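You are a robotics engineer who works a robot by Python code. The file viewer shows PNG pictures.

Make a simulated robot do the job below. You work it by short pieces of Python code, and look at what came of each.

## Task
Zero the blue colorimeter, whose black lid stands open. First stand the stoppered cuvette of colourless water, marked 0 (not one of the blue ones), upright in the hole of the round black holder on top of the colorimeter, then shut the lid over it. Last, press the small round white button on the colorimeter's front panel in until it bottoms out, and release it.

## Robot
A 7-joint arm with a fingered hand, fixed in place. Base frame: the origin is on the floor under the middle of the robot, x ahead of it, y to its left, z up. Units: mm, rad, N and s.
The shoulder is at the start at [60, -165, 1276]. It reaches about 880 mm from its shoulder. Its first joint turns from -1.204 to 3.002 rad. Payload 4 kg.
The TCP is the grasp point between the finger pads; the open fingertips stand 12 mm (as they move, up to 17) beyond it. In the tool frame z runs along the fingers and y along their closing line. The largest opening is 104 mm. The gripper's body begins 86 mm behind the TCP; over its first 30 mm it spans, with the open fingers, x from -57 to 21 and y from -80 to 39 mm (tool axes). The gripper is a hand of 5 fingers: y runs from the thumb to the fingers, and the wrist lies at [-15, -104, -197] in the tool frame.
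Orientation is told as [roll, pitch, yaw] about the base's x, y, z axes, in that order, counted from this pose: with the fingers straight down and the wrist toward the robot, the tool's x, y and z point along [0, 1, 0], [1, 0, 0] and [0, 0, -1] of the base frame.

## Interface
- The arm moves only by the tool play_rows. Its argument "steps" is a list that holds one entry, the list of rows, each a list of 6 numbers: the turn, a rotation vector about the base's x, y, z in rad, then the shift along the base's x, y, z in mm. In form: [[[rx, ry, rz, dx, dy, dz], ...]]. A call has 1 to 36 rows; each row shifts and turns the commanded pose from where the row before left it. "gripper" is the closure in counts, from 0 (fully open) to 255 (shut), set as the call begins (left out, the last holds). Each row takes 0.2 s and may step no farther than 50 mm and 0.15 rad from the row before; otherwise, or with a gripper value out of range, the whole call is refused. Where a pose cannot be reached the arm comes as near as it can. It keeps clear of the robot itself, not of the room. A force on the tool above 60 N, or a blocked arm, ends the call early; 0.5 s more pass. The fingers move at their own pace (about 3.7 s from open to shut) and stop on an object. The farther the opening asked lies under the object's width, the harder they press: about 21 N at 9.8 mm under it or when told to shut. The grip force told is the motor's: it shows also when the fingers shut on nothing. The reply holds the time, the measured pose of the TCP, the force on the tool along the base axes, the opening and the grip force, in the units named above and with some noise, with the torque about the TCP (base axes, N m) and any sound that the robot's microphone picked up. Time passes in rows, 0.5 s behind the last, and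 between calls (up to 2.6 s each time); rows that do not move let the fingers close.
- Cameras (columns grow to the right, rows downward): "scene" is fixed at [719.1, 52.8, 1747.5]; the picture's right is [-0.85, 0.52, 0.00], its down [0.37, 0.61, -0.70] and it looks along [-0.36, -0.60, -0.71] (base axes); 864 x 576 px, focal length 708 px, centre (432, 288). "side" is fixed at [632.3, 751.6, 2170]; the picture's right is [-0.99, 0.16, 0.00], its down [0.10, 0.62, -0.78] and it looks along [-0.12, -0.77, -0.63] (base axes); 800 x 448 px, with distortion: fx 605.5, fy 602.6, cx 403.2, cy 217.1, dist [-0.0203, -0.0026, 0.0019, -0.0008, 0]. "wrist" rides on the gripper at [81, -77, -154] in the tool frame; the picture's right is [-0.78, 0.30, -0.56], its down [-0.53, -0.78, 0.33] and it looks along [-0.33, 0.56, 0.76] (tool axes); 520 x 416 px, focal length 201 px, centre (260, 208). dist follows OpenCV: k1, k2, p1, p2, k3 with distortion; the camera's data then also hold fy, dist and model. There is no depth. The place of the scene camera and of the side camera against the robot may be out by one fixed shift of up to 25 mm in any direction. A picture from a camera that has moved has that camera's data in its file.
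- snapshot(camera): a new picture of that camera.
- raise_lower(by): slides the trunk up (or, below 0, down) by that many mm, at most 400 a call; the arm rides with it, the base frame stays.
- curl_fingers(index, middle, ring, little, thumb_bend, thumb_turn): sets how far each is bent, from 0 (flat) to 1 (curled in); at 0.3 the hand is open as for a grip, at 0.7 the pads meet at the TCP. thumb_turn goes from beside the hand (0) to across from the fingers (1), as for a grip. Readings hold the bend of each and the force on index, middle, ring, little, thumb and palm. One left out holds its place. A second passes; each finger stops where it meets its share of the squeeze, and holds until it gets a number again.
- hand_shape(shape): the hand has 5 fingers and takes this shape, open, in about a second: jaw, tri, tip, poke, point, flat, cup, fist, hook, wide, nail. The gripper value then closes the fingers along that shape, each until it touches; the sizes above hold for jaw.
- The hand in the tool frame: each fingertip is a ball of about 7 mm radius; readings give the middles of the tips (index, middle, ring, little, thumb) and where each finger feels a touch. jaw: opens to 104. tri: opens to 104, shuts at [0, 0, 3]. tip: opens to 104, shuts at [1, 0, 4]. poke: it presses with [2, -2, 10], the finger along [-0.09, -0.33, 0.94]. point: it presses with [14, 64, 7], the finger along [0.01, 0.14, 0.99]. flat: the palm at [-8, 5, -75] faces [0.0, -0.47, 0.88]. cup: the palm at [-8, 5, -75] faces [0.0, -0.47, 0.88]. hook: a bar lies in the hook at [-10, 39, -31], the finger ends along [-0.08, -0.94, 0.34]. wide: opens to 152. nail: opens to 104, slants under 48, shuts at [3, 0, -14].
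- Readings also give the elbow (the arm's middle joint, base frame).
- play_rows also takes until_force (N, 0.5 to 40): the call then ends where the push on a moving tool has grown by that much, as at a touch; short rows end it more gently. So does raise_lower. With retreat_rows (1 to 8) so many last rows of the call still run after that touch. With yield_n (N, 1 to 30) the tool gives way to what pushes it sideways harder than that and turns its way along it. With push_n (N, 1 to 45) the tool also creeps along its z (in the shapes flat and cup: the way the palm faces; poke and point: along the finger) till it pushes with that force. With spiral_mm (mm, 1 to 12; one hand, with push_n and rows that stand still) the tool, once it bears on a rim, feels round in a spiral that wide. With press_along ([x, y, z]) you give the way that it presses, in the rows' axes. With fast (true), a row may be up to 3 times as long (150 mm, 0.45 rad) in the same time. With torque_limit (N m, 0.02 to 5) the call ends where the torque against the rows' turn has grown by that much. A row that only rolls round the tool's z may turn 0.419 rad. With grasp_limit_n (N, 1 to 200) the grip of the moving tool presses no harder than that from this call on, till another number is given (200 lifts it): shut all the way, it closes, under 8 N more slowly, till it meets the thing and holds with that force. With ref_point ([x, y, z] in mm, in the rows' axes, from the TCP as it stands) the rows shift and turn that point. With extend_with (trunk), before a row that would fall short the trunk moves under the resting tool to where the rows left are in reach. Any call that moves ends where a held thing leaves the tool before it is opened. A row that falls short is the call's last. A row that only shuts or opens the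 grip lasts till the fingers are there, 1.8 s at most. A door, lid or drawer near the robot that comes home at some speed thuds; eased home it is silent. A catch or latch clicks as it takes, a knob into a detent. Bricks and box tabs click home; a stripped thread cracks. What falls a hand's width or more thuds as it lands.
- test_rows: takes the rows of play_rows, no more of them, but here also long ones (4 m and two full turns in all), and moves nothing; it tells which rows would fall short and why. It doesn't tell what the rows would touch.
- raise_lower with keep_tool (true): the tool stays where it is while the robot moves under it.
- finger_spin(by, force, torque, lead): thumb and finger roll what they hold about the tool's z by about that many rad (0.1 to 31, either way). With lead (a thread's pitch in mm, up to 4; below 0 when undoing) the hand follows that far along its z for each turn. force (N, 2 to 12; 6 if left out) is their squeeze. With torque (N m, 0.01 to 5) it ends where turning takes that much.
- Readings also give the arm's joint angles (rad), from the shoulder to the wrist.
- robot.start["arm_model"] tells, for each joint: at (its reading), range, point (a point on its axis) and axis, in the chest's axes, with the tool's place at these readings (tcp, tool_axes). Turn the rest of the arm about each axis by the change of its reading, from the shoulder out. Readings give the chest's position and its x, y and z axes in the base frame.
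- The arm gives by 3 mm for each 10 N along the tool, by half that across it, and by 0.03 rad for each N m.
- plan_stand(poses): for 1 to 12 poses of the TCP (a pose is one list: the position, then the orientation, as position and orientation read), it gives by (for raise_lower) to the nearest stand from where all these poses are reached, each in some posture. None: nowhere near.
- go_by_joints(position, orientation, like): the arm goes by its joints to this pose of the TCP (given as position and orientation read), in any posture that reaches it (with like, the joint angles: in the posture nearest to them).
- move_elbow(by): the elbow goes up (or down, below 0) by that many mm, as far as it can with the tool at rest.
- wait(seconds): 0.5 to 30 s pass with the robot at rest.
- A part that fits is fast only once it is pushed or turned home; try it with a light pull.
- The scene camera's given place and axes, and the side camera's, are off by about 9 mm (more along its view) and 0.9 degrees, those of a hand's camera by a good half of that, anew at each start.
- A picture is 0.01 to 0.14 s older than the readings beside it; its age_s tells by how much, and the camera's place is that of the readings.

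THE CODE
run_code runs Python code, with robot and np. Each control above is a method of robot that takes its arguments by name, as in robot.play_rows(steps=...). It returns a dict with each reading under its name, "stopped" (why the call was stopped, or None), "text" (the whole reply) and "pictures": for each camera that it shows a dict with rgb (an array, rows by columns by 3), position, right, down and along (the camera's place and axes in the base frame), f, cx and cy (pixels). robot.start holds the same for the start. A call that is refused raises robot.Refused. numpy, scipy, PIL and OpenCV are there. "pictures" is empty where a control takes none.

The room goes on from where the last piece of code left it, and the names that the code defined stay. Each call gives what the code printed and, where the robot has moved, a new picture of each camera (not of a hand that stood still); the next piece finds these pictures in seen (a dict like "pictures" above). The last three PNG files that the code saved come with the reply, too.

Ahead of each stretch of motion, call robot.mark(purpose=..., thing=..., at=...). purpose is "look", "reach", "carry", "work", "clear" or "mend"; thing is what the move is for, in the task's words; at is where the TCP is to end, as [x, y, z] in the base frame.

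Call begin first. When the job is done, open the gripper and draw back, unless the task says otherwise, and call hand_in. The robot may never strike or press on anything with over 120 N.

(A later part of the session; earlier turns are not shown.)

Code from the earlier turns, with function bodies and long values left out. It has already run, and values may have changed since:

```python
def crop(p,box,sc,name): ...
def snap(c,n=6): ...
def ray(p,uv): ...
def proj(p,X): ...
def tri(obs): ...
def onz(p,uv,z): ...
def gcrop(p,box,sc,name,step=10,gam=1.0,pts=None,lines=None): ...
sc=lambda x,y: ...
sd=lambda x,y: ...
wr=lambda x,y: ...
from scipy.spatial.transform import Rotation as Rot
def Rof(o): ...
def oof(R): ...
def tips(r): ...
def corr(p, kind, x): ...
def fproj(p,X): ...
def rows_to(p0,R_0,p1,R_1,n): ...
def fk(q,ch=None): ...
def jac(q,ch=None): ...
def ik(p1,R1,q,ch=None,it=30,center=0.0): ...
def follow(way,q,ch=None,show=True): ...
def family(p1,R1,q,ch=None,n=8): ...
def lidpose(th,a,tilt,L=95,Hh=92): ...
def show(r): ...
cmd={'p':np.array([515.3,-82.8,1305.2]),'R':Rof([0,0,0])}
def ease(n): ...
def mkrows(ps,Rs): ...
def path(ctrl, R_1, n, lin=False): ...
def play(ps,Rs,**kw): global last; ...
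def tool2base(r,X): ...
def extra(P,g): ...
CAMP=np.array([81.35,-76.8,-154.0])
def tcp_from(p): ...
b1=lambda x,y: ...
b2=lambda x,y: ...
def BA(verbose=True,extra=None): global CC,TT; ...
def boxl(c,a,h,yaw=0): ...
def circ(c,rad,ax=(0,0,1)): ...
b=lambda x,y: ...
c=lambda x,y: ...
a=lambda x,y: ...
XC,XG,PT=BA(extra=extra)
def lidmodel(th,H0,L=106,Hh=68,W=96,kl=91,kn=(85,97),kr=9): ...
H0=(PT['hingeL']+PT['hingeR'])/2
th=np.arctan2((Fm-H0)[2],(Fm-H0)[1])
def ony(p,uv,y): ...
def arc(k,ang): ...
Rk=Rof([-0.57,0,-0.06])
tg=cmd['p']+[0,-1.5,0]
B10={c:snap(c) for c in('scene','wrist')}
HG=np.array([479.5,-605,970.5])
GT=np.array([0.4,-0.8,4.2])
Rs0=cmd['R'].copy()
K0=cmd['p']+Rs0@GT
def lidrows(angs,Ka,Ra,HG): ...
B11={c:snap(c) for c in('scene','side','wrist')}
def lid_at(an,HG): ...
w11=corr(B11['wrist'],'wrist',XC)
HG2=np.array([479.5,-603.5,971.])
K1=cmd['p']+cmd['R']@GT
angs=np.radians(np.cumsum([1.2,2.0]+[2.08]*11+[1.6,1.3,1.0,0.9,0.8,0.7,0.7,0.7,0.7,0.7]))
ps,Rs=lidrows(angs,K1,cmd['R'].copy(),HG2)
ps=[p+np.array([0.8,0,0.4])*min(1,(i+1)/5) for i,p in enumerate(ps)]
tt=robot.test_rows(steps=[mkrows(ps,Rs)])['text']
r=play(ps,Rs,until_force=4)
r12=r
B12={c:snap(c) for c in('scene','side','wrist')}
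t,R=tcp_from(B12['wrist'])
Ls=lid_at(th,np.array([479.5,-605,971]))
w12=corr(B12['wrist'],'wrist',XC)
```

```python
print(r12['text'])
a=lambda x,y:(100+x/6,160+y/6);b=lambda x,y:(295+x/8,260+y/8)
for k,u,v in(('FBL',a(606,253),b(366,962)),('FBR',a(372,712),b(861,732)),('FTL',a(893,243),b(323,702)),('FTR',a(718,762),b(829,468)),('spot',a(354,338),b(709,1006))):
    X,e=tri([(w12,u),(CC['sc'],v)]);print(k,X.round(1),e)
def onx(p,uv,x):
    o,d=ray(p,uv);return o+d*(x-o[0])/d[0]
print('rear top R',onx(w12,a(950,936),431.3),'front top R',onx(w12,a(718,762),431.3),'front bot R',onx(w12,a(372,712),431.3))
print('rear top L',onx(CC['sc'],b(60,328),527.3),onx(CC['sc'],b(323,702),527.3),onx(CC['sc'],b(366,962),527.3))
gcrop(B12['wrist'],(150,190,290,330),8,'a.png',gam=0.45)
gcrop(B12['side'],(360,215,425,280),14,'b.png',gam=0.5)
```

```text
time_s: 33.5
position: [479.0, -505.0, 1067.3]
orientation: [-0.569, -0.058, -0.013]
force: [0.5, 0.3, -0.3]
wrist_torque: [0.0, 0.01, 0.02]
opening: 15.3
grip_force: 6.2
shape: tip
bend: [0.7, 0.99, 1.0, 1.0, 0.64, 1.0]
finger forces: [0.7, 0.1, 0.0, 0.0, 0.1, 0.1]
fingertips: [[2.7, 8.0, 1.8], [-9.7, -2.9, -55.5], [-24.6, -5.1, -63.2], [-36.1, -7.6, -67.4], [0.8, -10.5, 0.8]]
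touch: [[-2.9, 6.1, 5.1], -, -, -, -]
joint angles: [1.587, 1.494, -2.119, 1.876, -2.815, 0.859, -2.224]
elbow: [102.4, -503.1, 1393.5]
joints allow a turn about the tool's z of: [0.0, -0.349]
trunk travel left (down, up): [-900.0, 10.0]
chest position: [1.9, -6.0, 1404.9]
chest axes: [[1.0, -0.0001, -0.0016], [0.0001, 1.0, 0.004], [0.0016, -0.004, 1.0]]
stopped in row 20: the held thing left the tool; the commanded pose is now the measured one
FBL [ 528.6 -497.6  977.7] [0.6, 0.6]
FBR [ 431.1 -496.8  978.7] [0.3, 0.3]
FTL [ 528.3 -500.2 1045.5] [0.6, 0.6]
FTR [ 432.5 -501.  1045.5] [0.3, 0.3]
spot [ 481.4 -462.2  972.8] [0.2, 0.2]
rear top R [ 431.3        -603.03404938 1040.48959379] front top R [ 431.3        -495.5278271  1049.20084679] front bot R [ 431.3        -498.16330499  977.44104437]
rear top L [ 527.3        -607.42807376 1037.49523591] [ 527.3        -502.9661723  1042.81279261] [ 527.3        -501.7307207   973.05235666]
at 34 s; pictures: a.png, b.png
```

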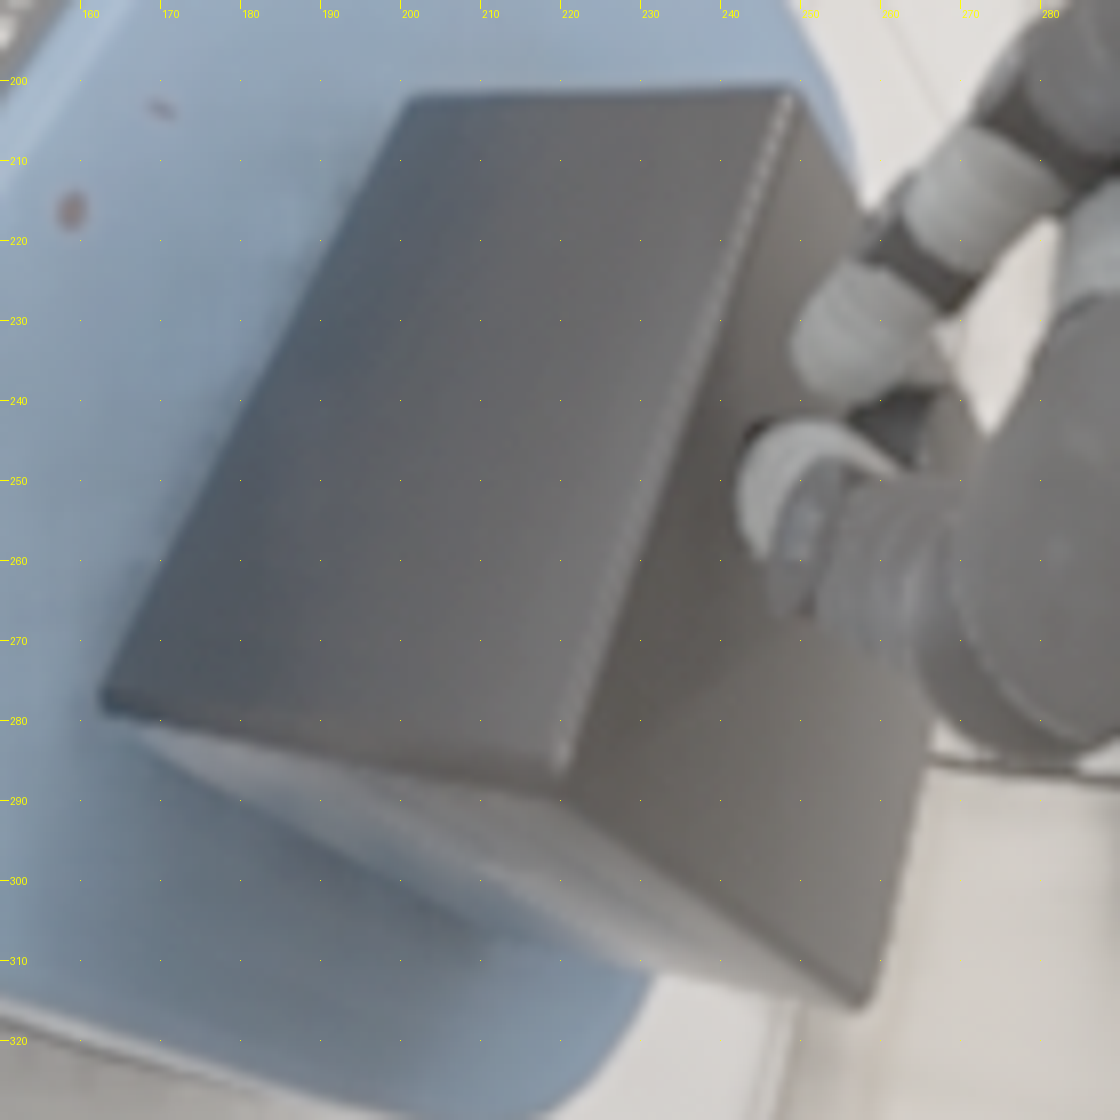

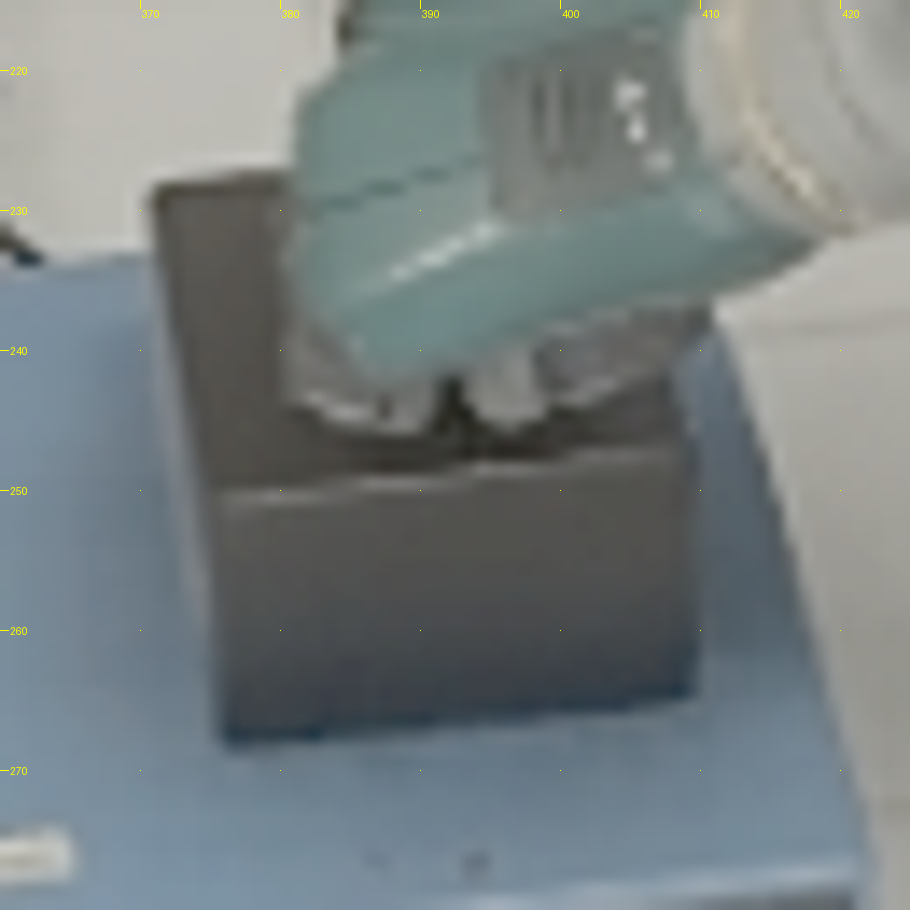

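```python
robot.mark(purpose='clear',thing='knob of the black lid',at=cmd['p'].round(1).tolist())
r=play([cmd['p']]*3,[cmd['R']]*3,gripper=165);r13=r
B13={c:snap(c) for c in('scene','side','wrist')}
t,R=tcp_from(B13['wrist']);print(t,oof(R));print(r['text'])
w13=corr(B13['wrist'],'wrist',XC)
gcrop(B13['wrist'],(100,160,300,330),6,'a.png',gam=0.5)
gcrop(B13['scene'],(295,260,425,400),8,'b.png',gam=0.55)
```

```text
stopped None
  time_s 35.1
  position [478.8, -504.9, 1067.5]
  orientation [-0.568, -0.059, -0.012]
  force [-0.1, -0.2, -0.1]
  wrist_torque [0.03, 0.01, -0.01]
  opening 36.4
  grip_force 0.0
  bend [0.55, 0.93, 0.95, 0.96, 0.56, 1.0]
  finger forces [0.2, 0.0, 0.0, 0.0, 0.0, 0.0]
  fingertips [[-0.4, 26.1, 3.7], [-8.8, -3.8, -47.4], [-24.7, -6.8, -56.0], [-35.8, -7.9, -62.1], [0.3, -26.7, 3.4]]
  joint angles [1.585, 1.494, -2.119, 1.878, -2.817, 0.859, -2.224]
  elbow [102.4, -503.1, 1393.5]
  chest position [1.7, -6.1, 1405.0]
 * mean force [0.02, 0.33, -0.01]
 * joints allow a turn about the tool's z of [0.0, -0.349]
cmd [ 479.  -505.  1067.3] [-0.569 -0.058 -0.013]
[ 479.36054406 -503.30694855 1066.52124692] [-0.56538598 -0.06015467 -0.01251073]
time_s: 35.1
position: [478.8, -504.9, 1067.5]
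orientation: [-0.568, -0.059, -0.012]
force: [-0.1, -0.2, -0.1]
mean force: [0.02, 0.33, -0.01]
wrist_torque: [0.03, 0.01, -0.01]
opening: 36.4
grip_force: 0.0
shape: tip
bend: [0.55, 0.93, 0.95, 0.96, 0.56, 1.0]
finger forces: [0.2, 0.0, 0.0, 0.0, 0.0, 0.0]
fingertips: [[-0.4, 26.1, 3.7], [-8.8, -3.8, -47.4], [-24.7, -6.8, -56.0], [-35.8, -7.9, -62.1], [0.3, -26.7, 3.4]]
joint angles: [1.585, 1.494, -2.119, 1.878, -2.817, 0.859, -2.224]
elbow: [102.4, -503.1, 1393.5]
joints allow a turn about the tool's z of: [0.0, -0.349]
trunk travel left (down, up): [-900.0, 10.0]
chest position: [1.7, -6.1, 1405.0]
chest axes: [[1.0, 0.0, -0.0014], [0.0, 1.0, 0.0041], [0.0014, -0.0041, 1.0]]
at 35 s; pictures: scene, wrist, side, a.png, b.png
```

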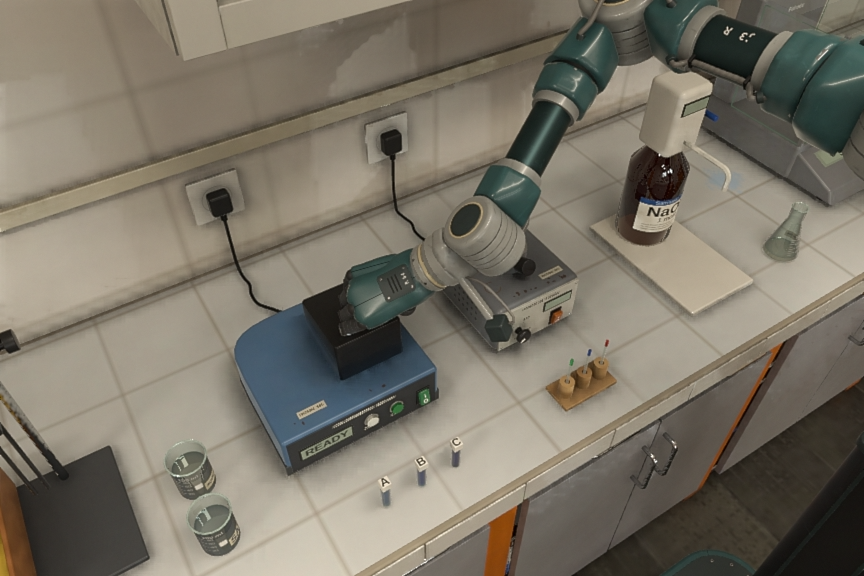

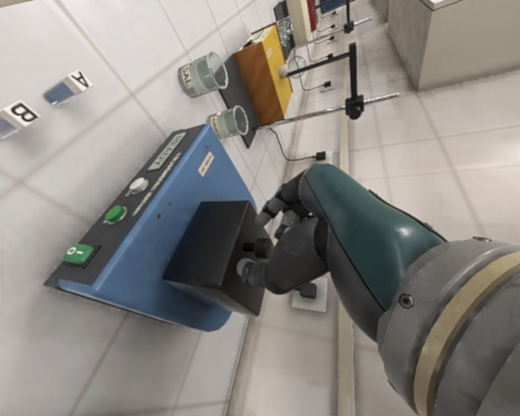

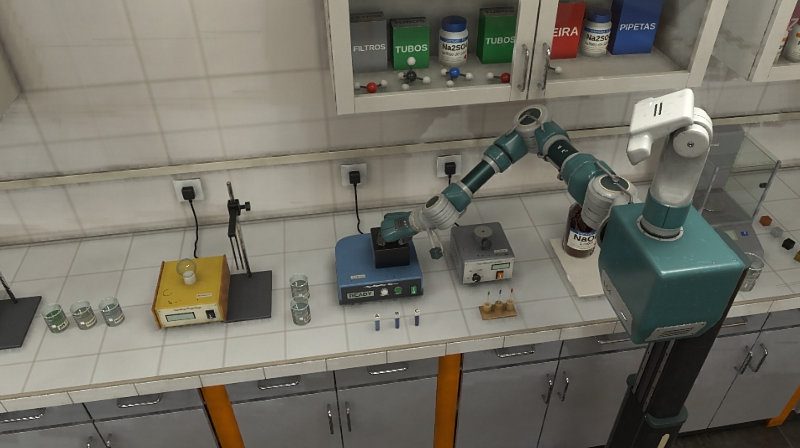

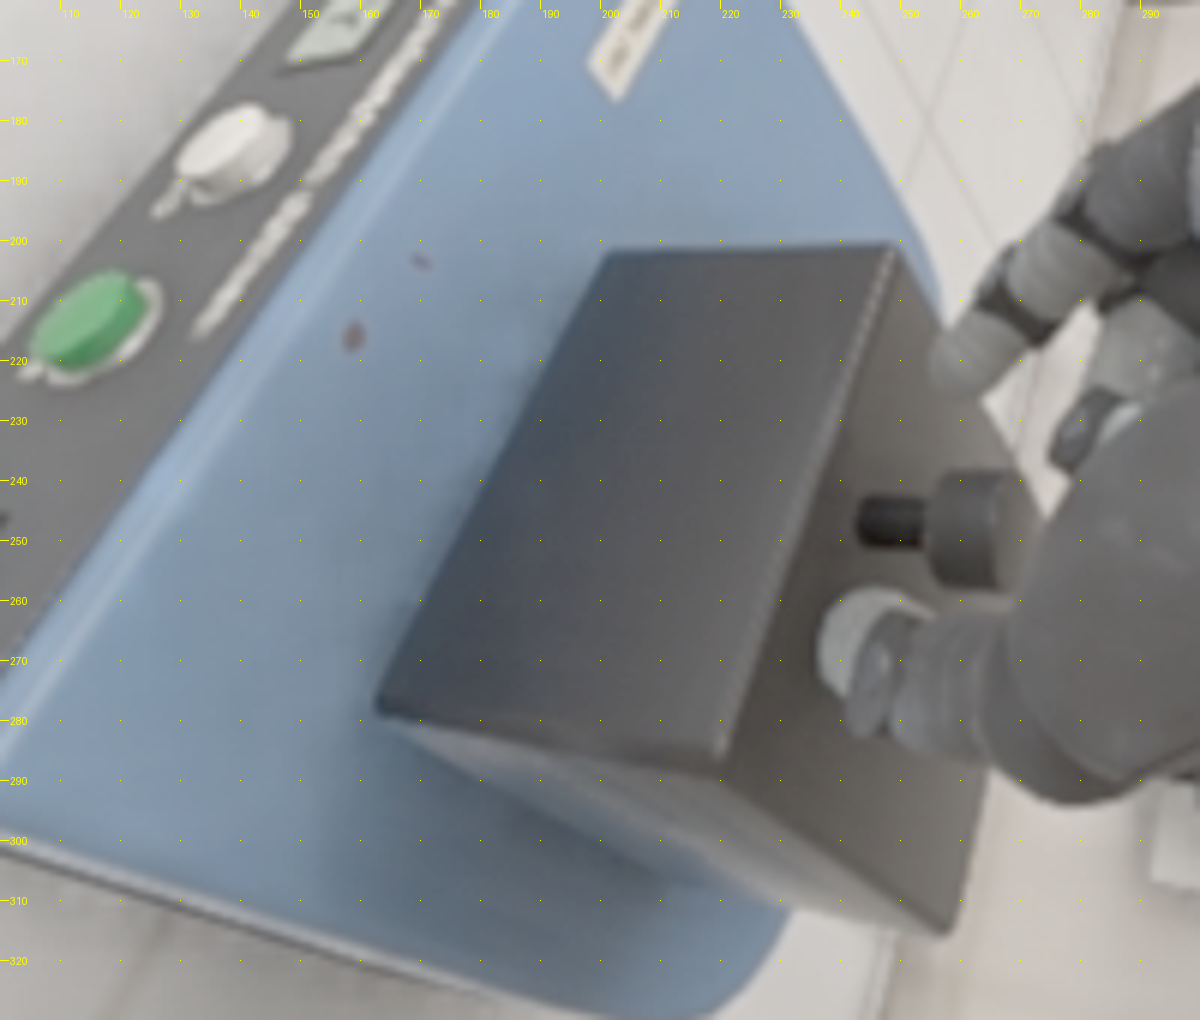

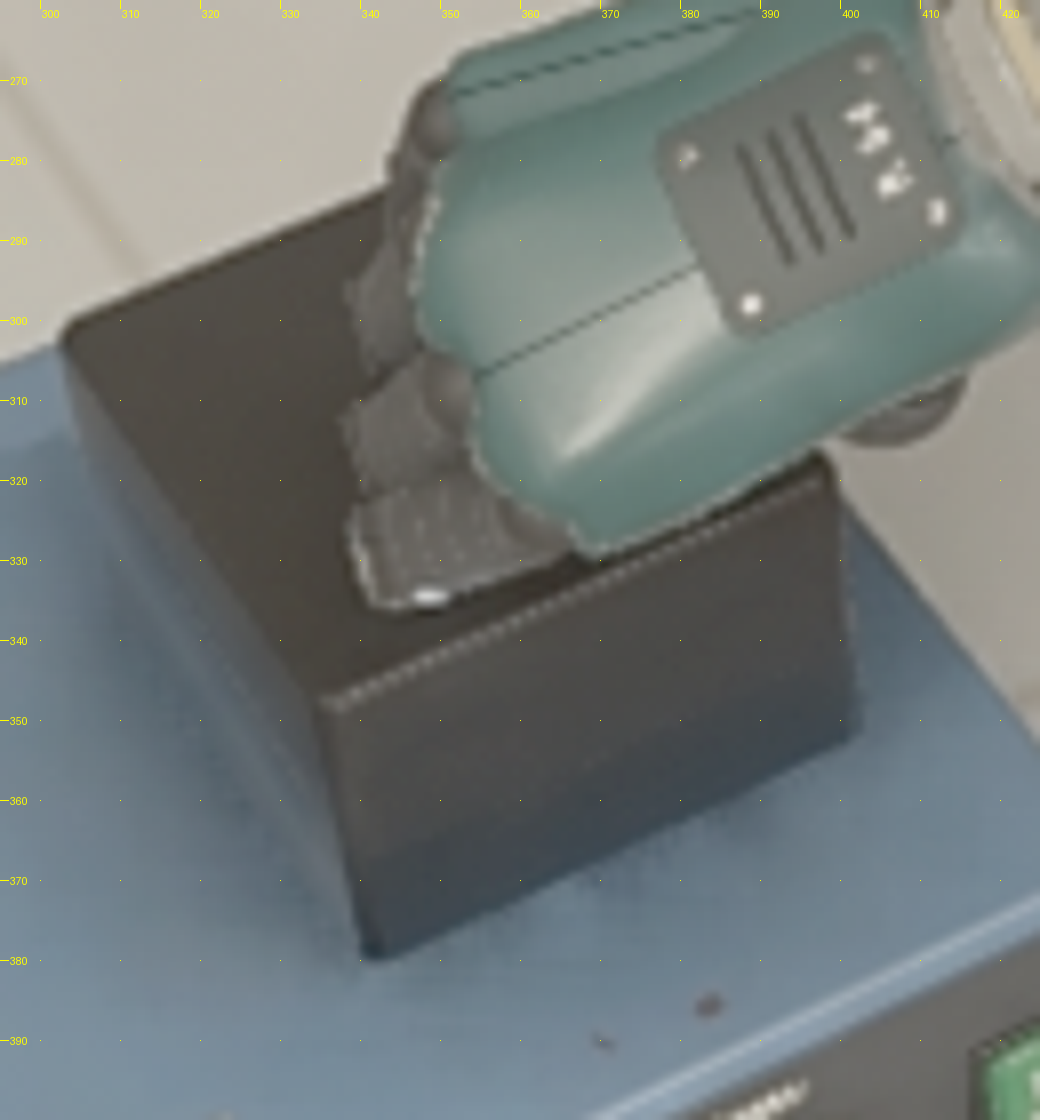

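```python
Rp=Rof([-0.54,0.0,-0.03])
ps,Rs=path([[479.3,-510,1060],[479.3,-510.5,1057]],Rp,4,lin=True)
ps=list(ps)+[ps[-1]+np.array([0,0.55,-1])*d for d in np.cumsum([2,1.6,1.4,1.2,1.2,1,1,1,1,1])]
Rs+=[Rp]*(len(ps)-len(Rs))
tt=robot.test_rows(steps=[mkrows(ps,Rs)])['text'];print(tt);assert tt.startswith('every')
robot.mark(purpose='work',thing='black lid, press it fully shut',at=[479,-507,1049])
r=play(ps,Rs,until_force=6);r14=r
B14={c:snap(c) for c in('scene','side','wrist')}
t,R=tcp_from(B14['wrist']);print(t,oof(R))
w14=corr(B14['wrist'],'wrist',XC)
gcrop(B14['wrist'],(100,160,300,330),6,'a.png',gam=0.5)
gcrop(B14['scene'],(295,260,425,400),8,'b.png',gam=0.55)
```

```text
every row is in reach
fingertips at the last pose, as now bent (base frame): [[506.0, -506.0, 1041.0], [476.0, -486.0, 1089.0], [473.0, -496.0, 1104.0], [472.0, -502.0, 1116.0], [454.0, -504.0, 1042.0]]
stopped stopped in row 10: the force on the tool changed by as much as was asked; the commanded pose now lies on the row's line, as far along as the tool got
  time_s 37.6
  position [479.9, -509.3, 1054.7]
  orientation [-0.541, 0.0, -0.03]
  force [-0.5, -0.3, 1.8]
  wrist_torque [-0.01, 0.05, 0.02]
  opening 37.3
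  grip_force 0.1
  bend [0.55, 0.93, 0.95, 0.96, 0.55, 1.0]
  finger forces [0.4, 0.1, 0.0, 0.0, 1.5, 0.1]
  fingertips [[0.3, 25.3, 4.1], [-8.8, -3.8, -47.4], [-24.7, -6.8, -56.0], [-37.1, -8.9, -61.6], [0.0, -27.4, 2.6]]
  joint angles [1.574, 1.456, -2.115, 1.819, -2.717, 0.846, -2.272]
  elbow [115.7, -501.1, 1395.8]
  chest position [1.5, -5.9, 1404.9]
 * touch [[2.8, 28.0, 11.6], None, None, None, [3.2, -29.9, 11.5]]
 * joints allow a turn about the tool's z of [0.175, -0.349]
 * stopped in row 10 the force on the tool changed by as much as was asked; the commanded pose now lies on the row's line, as far along as the tool got
cmd [ 479.9 -509.3 1054.7] [-0.541  0.    -0.03 ]
[ 480.61287073 -508.69440591 1053.77301146] [-0.54222432 -0.00264756 -0.03274863]
at 38 s; pictures: scene, wrist, side, a.png, b.png
```

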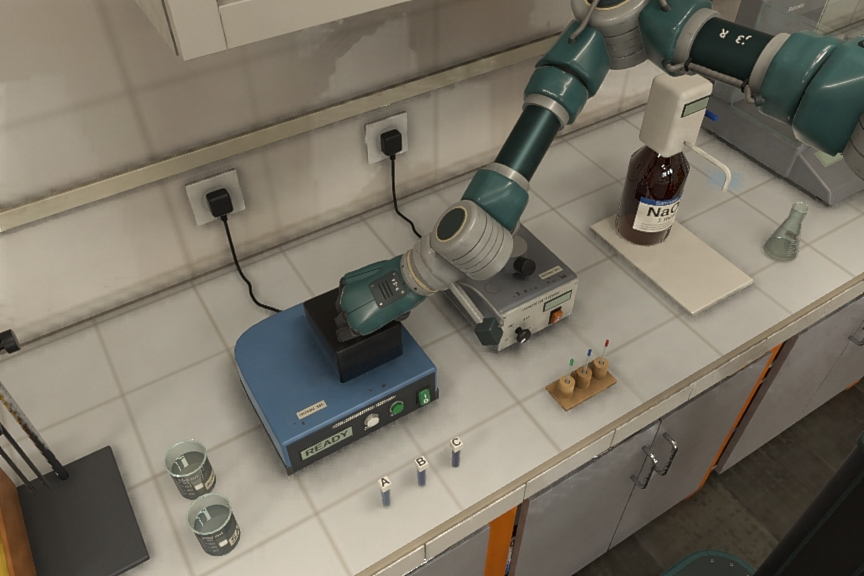

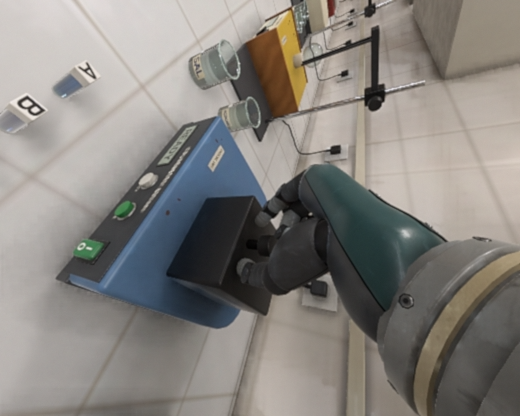

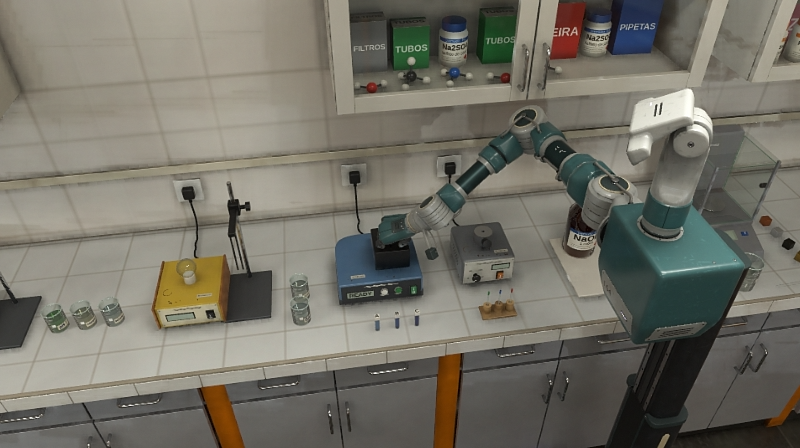

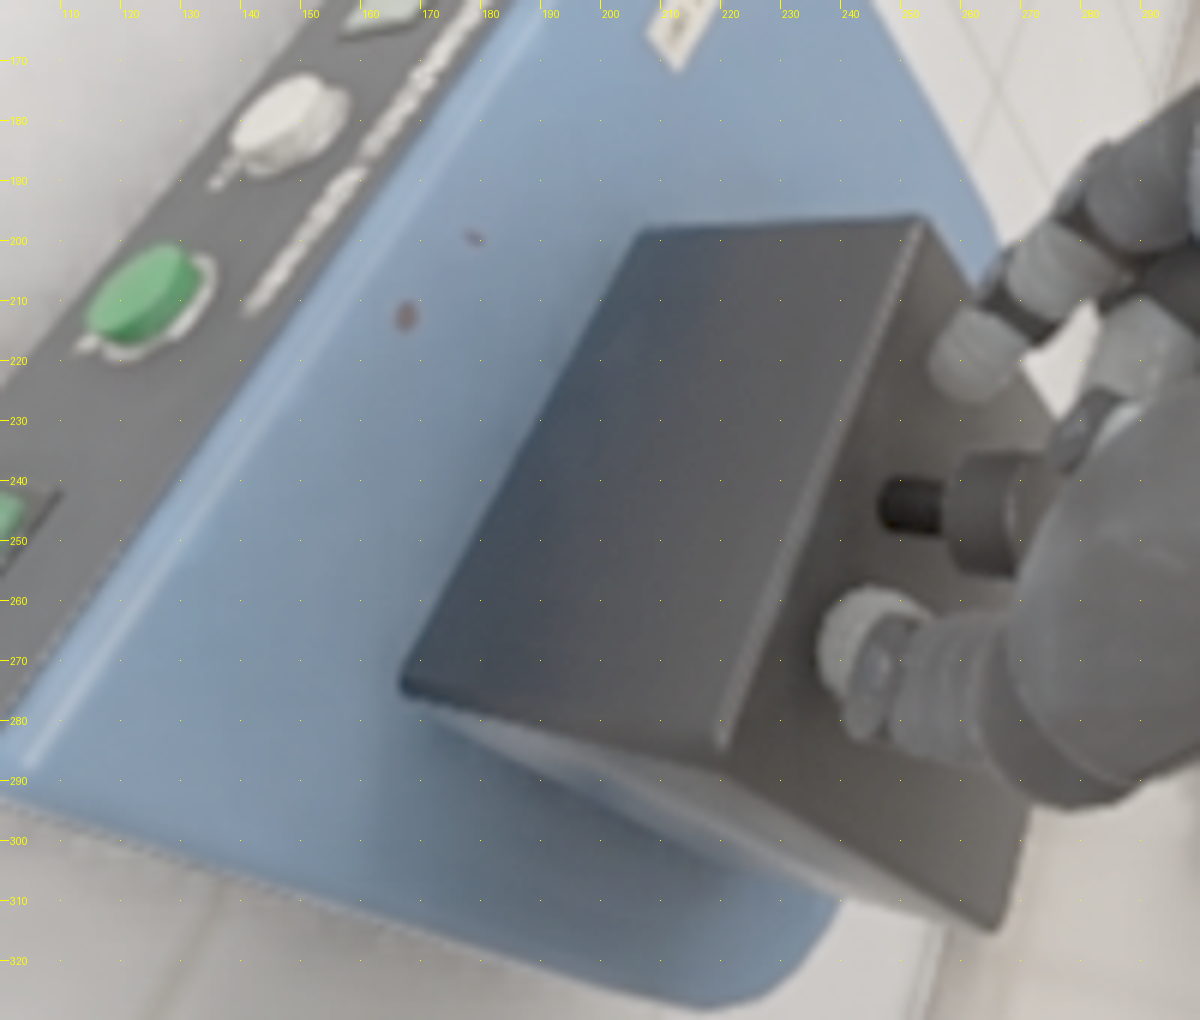

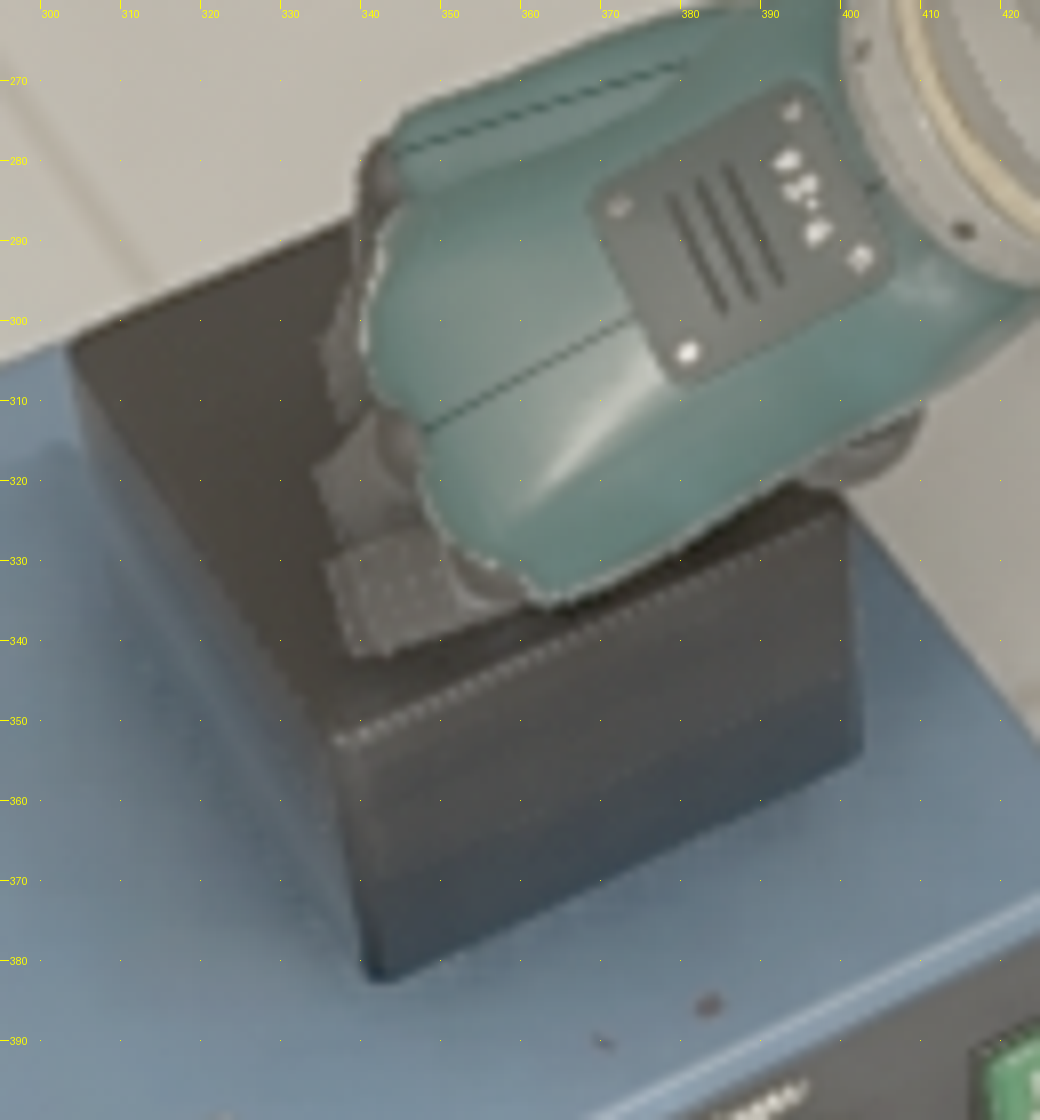

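```python
a=lambda x,y:(100+x/6,160+y/6);b=lambda x,y:(295+x/8,260+y/8)
for k,u,v in(('FBL',a(640,230),b(368,984)),('FBR',a(397,694),b(864,752)),('FTL',a(922,214),b(337,738)),('FTR',a(719,754),b(843,503)),('spot',a(406,318),b(709,1006))):
    X,e=tri([(w14,u),(CC['sc'],v)]);print(k,X.round(1),e)
print('white',tri([(w14,a(276,113)),(w13,a(219,142)),(CC['w2'],(243,352.4)),(CC['w1'],(216.8,340.4)),(CC['sc'],sc(612,848))]),PT['white'])
BT=np.array([511,-442.3,935.2])
cuv=[PT[k]+[dx,dy,0] for k in('Atop','Btop','Ctop') for dx in(-6.5,6.5) for dy in(-6.5,6.5)]
lo=np.array([-58,-110,-200]);hi=np.array([27,70,7])
for o in([-0.8,0.1,-0.2],[-0.9,0.1,-0.2],[-0.9,0,-0.25],[-1.0,0.1,-0.2],[-1.0,0.15,-0.2],[-1.0,0.2,-0.15],[-1.05,0.2,-0.2],[-1.1,0.25,-0.15],[-1.1,0.3,-0.15]):
    Rb=Rof(o);tc=BT+[0,3,0]-Rb@[14,63,-1]
    cl=min(np.linalg.norm(np.maximum(0,np.maximum(lo-Rb.T@(c_-tc),Rb.T@(c_-tc)-hi))) for c_ in cuv)
    ps,Rs=path([cmd['p']+[0,30,45],tc+[0,60,130],tc+[0,40,20]],Rb,12)
    tt=robot.test_rows(steps=[mkrows(list(ps)+[tc+[0,15,0],tc],Rs+[Rb]*2)])['text'].split('\n')[0]
    print(o,'dir',(Rb@[0.01,0.14,0.99]).round(2),'clear',round(cl,1),'cam',(tc+Rb@CAMP).round(),tt)
    follow([(cmd['p'],cmd['R']),(tc,Rb)],np.array(r14['joint angles']),ch=np.array(r14['chest position']))
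```

```text
FBL [ 528.7 -498.6  971.5] [0.1, 0.1]
FBR [ 430.8 -496.9  973.9] [1.1, 1.1]
FTL [ 528.  -497.1 1040.3] [0.1, 0.1]
FTR [ 432.2 -496.9 1041.1] [0.2, 0.2]
spot [ 481.3 -463.3  972.8] [0.7, 0.7]
white (array([ 511.37717615, -441.39710451,  936.00086589]), [1.2, 1.0, 1.0, 1.1, 0.8]) [ 510.97780287 -442.36184783  935.10076916]
[-0.8, 0.1, -0.2] dir [-0.07 -0.7  -0.71] clear 33.2 cam [ 412. -259. 1007.] every row is in reach
[ 448. -437.  951.] [-0.8  0.1 -0.2] [ 1.3   1.03 -2.19  1.73 -2.82  1.31 -1.88] elb [ 237. -451. 1343.] wr [ 387. -291. 1109.] margin 0.04 0.0
[-0.9, 0.1, -0.2] dir [-0.08 -0.77 -0.63] clear 28.4 cam [ 411. -254.  991.] every row is in reach
[ 449. -436.  952.] [-0.9  0.1 -0.2] [ 1.28  0.97 -2.2   1.7  -2.83  1.41 -1.89] elb [ 251. -440. 1334.] wr [ 389. -276. 1096.] margin 0.03 0.0
[-0.9, 0, -0.25] dir [-0.05 -0.78 -0.62] clear 17.7 cam [ 416. -248.  978.] every row is in reach
[ 448. -433.  946.] [-0.9  -0.   -0.25] [ 1.23  0.94 -2.19  1.69 -2.88  1.48 -1.76] elb [ 255. -433. 1322.] wr [ 382. -266. 1080.] margin -0.02 0.0
[-1.0, 0.1, -0.2] dir [-0.08 -0.83 -0.55] clear 23.3 cam [ 410. -250.  975.] every row is in reach
[ 449. -435.  953.] [-1.   0.1 -0.2] [ 1.25  0.92 -2.21  1.67 -2.85  1.49 -1.91] elb [ 263. -428. 1325.] wr [ 390. -262. 1082.] margin 0.02 0.0
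[-1.0, 0.15, -0.2] dir [-0.11 -0.82 -0.56] clear 26.0 cam [ 412. -251.  982.] every row is in reach
[ 450. -435.  956.] [-1.    0.15 -0.2 ] [ 1.28  0.92 -2.21  1.67 -2.8   1.47 -1.97] elb [ 264. -429. 1330.] wr [ 398. -264. 1089.] margin 0.06 0.0
[-1.0, 0.2, -0.15] dir [-0.09 -0.82 -0.56] clear 25.2 cam [ 405. -256.  988.] every row is in reach
[ 451. -439.  959.] [-1.    0.2  -0.15] [ 1.3   0.94 -2.22  1.69 -2.8   1.43 -2.04] elb [ 260. -434. 1336.] wr [ 397. -271. 1096.] margin 0.06 0.0
[-1.05, 0.2, -0.2] dir [-0.13 -0.84 -0.52] clear 21.6 cam [ 413. -250.  980.] every row is in reach
[ 451. -435.  959.] [-1.05  0.2  -0.2 ] [ 1.28  0.89 -2.22  1.65 -2.76  1.49 -2.03] elb [ 271. -423. 1330.] wr [ 405. -259. 1089.] margin 0.1 0.0
[-1.1, 0.25, -0.15] dir [-0.11 -0.87 -0.48] clear 16.8 cam [ 404. -254.  979.] every row is in reach
[ 453. -438.  962.] [-1.1   0.25 -0.15] [ 1.29  0.89 -2.23  1.65 -2.78  1.49 -2.11] elb [ 272. -423. 1331.] wr [ 403. -259. 1088.] margin 0.08 0.0
[-1.1, 0.3, -0.15] dir [-0.13 -0.87 -0.48] clear 16.1 cam [ 407. -255.  985.] every row is in reach
[ 454. -438.  965.] [-1.1   0.3  -0.15] [ 1.31  0.89 -2.24  1.65 -2.73  1.47 -2.17] elb [ 274. -422. 1335.] wr [ 411. -261. 1094.] margin 0.13 0.0
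at 38 s; pictures: scene, wrist, side
```

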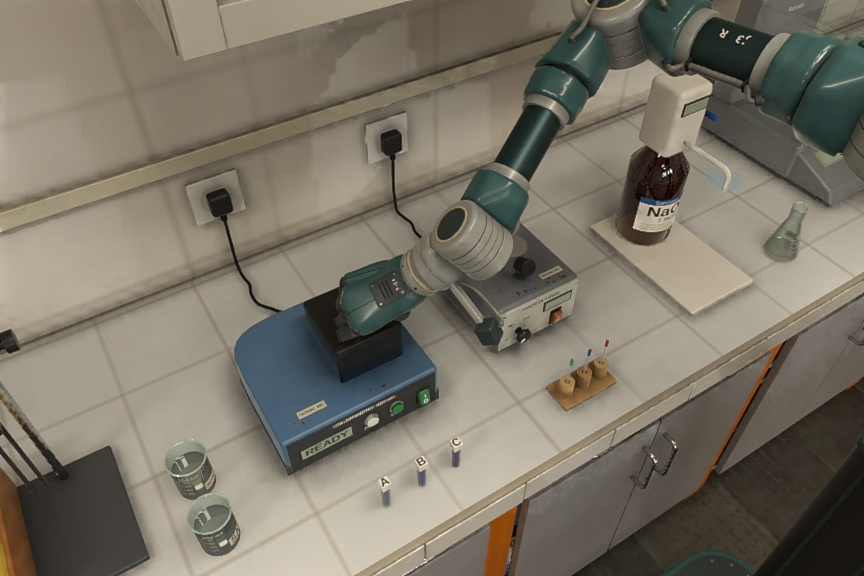

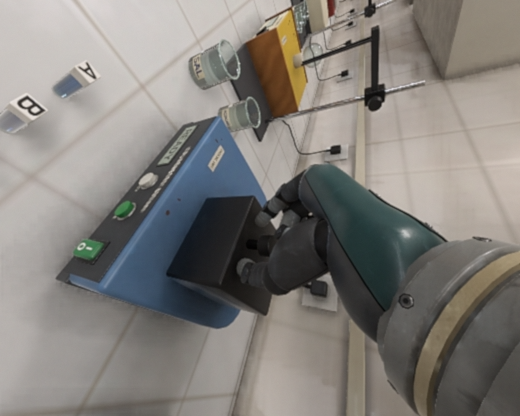

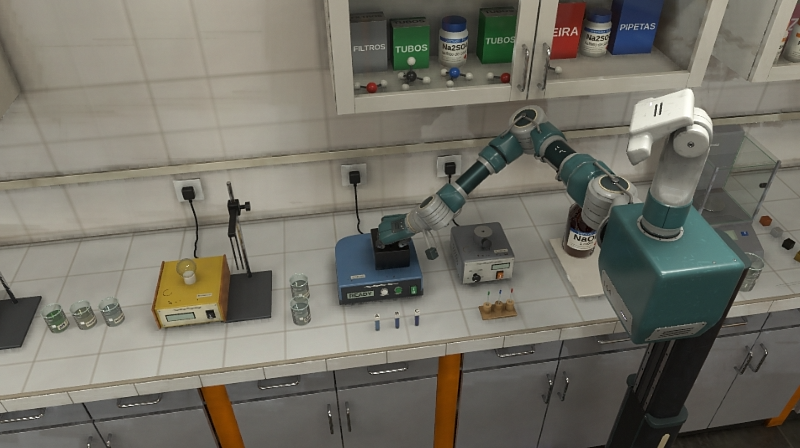

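```python
Rb=Rof([-1.0,0.2,-0.17]);tc=BT+[0,3,0]-Rb@[14,63,-1]
pre=tc-50*Rb[:,2]
ps,Rs=path([cmd['p']+[0,22,24],[476,-405,1068],pre],Rb,12)
print(ps.round())
tt=robot.test_rows(steps=[mkrows(list(ps)+[tc+[0,12,2],tc+[0,-8,0]],Rs+[Rb]*2)])['text'];print(tt);assert tt.startswith('every')
robot.mark(purpose='reach',thing='small round white button on the front panel',at=tc.round(1).tolist())
r=play(ps,Rs)
if not r['stopped']:
    r=robot.hand_shape(shape='point');show(r)
r15=r
B15={c:snap(c) for c in('scene','side','wrist')}
t,R=tcp_from(B15['wrist']);print(t,oof(R));print(tips(r))
w15=corr(B15['wrist'],'wrist',XC)
gcrop(B15['wrist'],(170,140,320,290),8,'a.png',gam=0.7,pts=fproj(w15,np.vstack([tips(r),BT])))
gcrop(B15['scene'],(320,340,470,480),7,'b.png',gam=0.7,pts=fproj(CC['sc'],np.vstack([tips(r),BT])))
```

```text
[[ 480. -507. 1057.]
 [ 480. -501. 1061.]
 [ 479. -488. 1065.]
 [ 478. -472. 1066.]
 [ 477. -453. 1062.]
 [ 475. -434. 1053.]
 [ 472. -419. 1039.]
 [ 469. -408. 1023.]
 [ 467. -402. 1008.]
 [ 465. -398.  996.]
 [ 464. -397.  988.]
 [ 463. -397.  985.]]
every row is in reach
fingertips at the last pose, as now bent (base frame): [[474.0, -452.0, 950.0], [460.0, -411.0, 991.0], [460.0, -413.0, 1009.0], [461.0, -414.0, 1023.0], [424.0, -442.0, 961.0]]
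stopped None
  time_s 40.4
  position [462.9, -395.3, 982.8]
  orientation [-0.998, 0.204, -0.173]
  force [0.6, -0.1, -0.2]
  wrist_torque [0.01, 0.03, 0.03]
  opening 37.4
  grip_force 0.2
  bend [0.55, 0.93, 0.95, 0.96, 0.55, 1.0]
  finger forces [0.0, 0.1, 0.0, 0.0, 0.0, 0.0]
  fingertips [[0.4, 25.8, 2.7], [-8.8, -3.8, -47.4], [-24.7, -6.8, -56.0], [-37.1, -8.9, -61.6], [0.0, -27.4, 2.6]]
  joint angles [1.342, 0.883, -2.185, 1.749, -2.714, 1.553, -2.051]
  elbow [282.6, -417.7, 1341.5]
  chest position [5.1, -3.6, 1404.7]
 * joints allow a turn about the tool's z of [1.571, -0.873]
cmd [ 463.3 -397.   985.2] [-1.    0.2  -0.17]
stopped None
  time_s 42.0
  position [463.1, -395.8, 983.1]
  orientation [-0.995, 0.204, -0.171]
  force [-0.1, -0.1, 0.2]
  wrist_torque [0.02, -0.01, 0.0]
  opening 0.1
  grip_force 0.0
  bend [0.28, 0.98, 0.96, 0.96, 1.0, 0.57]
  finger forces [0.0, 0.1, 0.0, 0.0, 0.1, 0.0]
  fingertips [[14.5, 64.4, -0.7], [-9.8, -6.4, -55.0], [-25.1, -11.0, -56.6], [-38.2, -10.3, -61.1], [18.4, 34.0, -27.7]]
  joint angles [1.342, 0.885, -2.185, 1.749, -2.714, 1.552, -2.051]
  elbow [277.2, -419.7, 1343.1]
  chest position [5.0, -3.7, 1404.7]
[ 463.96447831 -396.09555351  981.30620957] [-0.99774866  0.20407621 -0.17206642]
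[[ 524.33639962 -397.76672778  958.51676702]
 [ 471.48572207 -355.84867912 1021.77262113]
 [ 468.59334173 -362.44152489 1036.12457294]
 [ 471.37998076 -366.33102172 1049.14211715]
 [ 501.49791785 -368.68616172  975.86883975]]
at 42 s; pictures: scene, wrist, side, a.png, b.png
```

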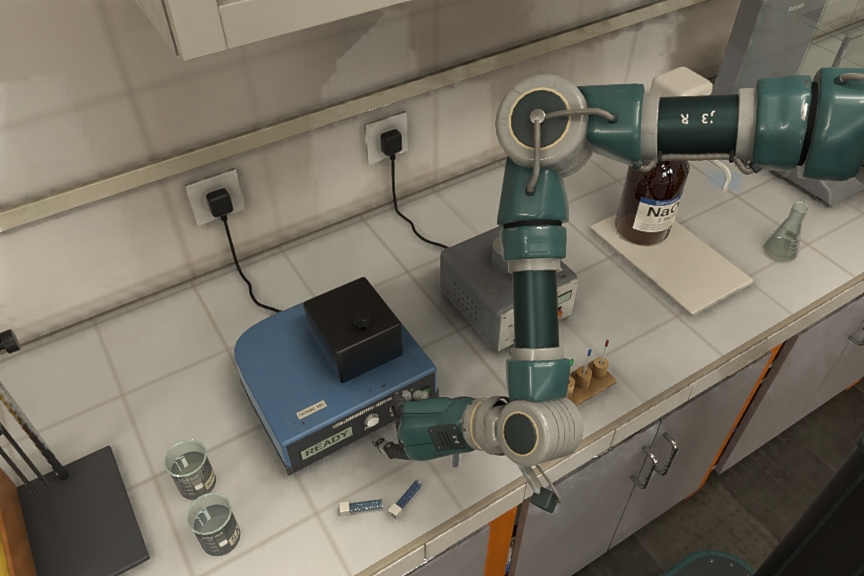

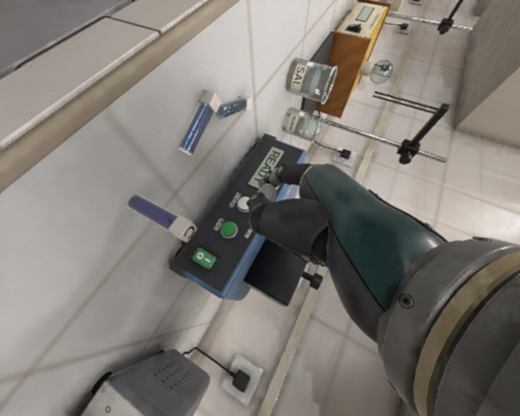

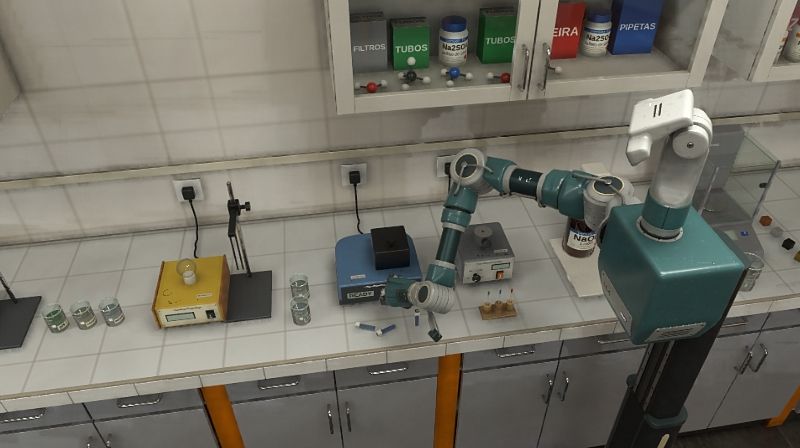

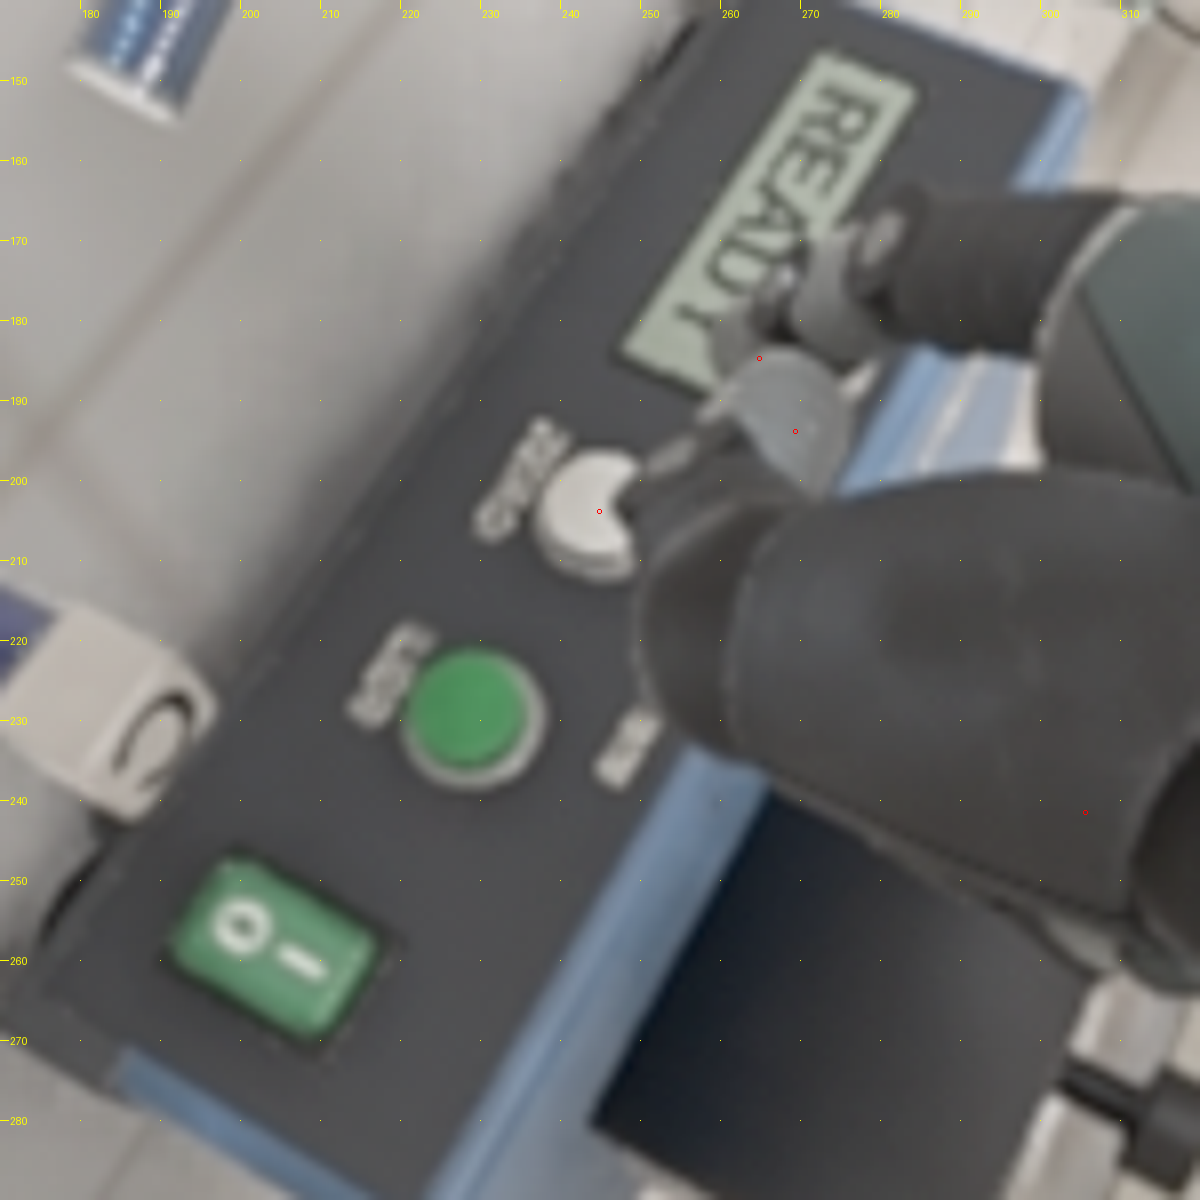

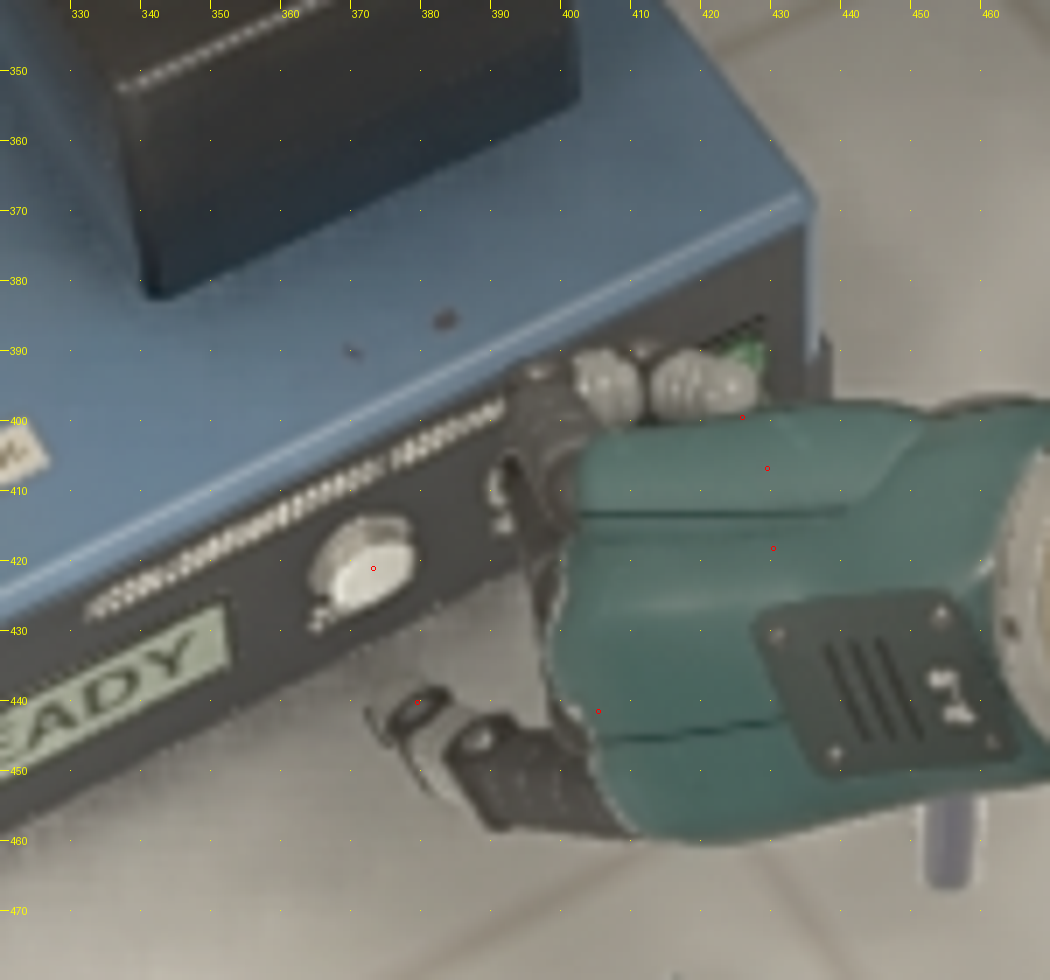

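```python
print(r15['text'])
tp=t+np.array(r15['fingertips'])@R.T
print(tp)
gcrop(B15['scene'],(355,405,415,465),16,'a.png',gam=1.0,pts=fproj(CC['sc'],np.vstack([tp[[0,4]],BT])))
gcrop(B15['scene'],(330,470,430,530),12,'b.png',gam=0.9)
gcrop(B15['wrist'],(170,80,260,165),12,'c.png',gam=0.9)
```

```text
time_s: 42.0
position: [463.1, -395.8, 983.1]
orientation: [-0.995, 0.204, -0.171]
force: [-0.1, -0.1, 0.2]
wrist_torque: [0.02, -0.01, 0.0]
opening: 0.1
grip_force: 0.0
shape: point
bend: [0.28, 0.98, 0.96, 0.96, 1.0, 0.57]
finger forces: [0.0, 0.1, 0.0, 0.0, 0.1, 0.0]
fingertips: [[14.5, 64.4, -0.7], [-9.8, -6.4, -55.0], [-25.1, -11.0, -56.6], [-38.2, -10.3, -61.1], [18.4, 34.0, -27.7]]
joint angles: [1.342, 0.885, -2.185, 1.749, -2.714, 1.552, -2.051]
elbow: [277.2, -419.7, 1343.1]
trunk travel left (down, up): [-900.0, 10.0]
chest position: [5.0, -3.7, 1404.7]
chest axes: [[1.0, 0.0, -0.0023], [0.0, 1.0, 0.0032], [0.0023, -0.0032, 1.0]]
[[ 525.18670338 -398.15839026  956.69556426]
 [ 472.39122182 -356.04659823 1019.86877139]
 [ 469.50316945 -362.60006984 1034.2396156 ]
 [ 472.29479604 -366.45662104 1047.26589035]
 [ 502.37230992 -369.02048567  973.98301542]]
at 42 s; pictures: a.png, b.png, c.png
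```

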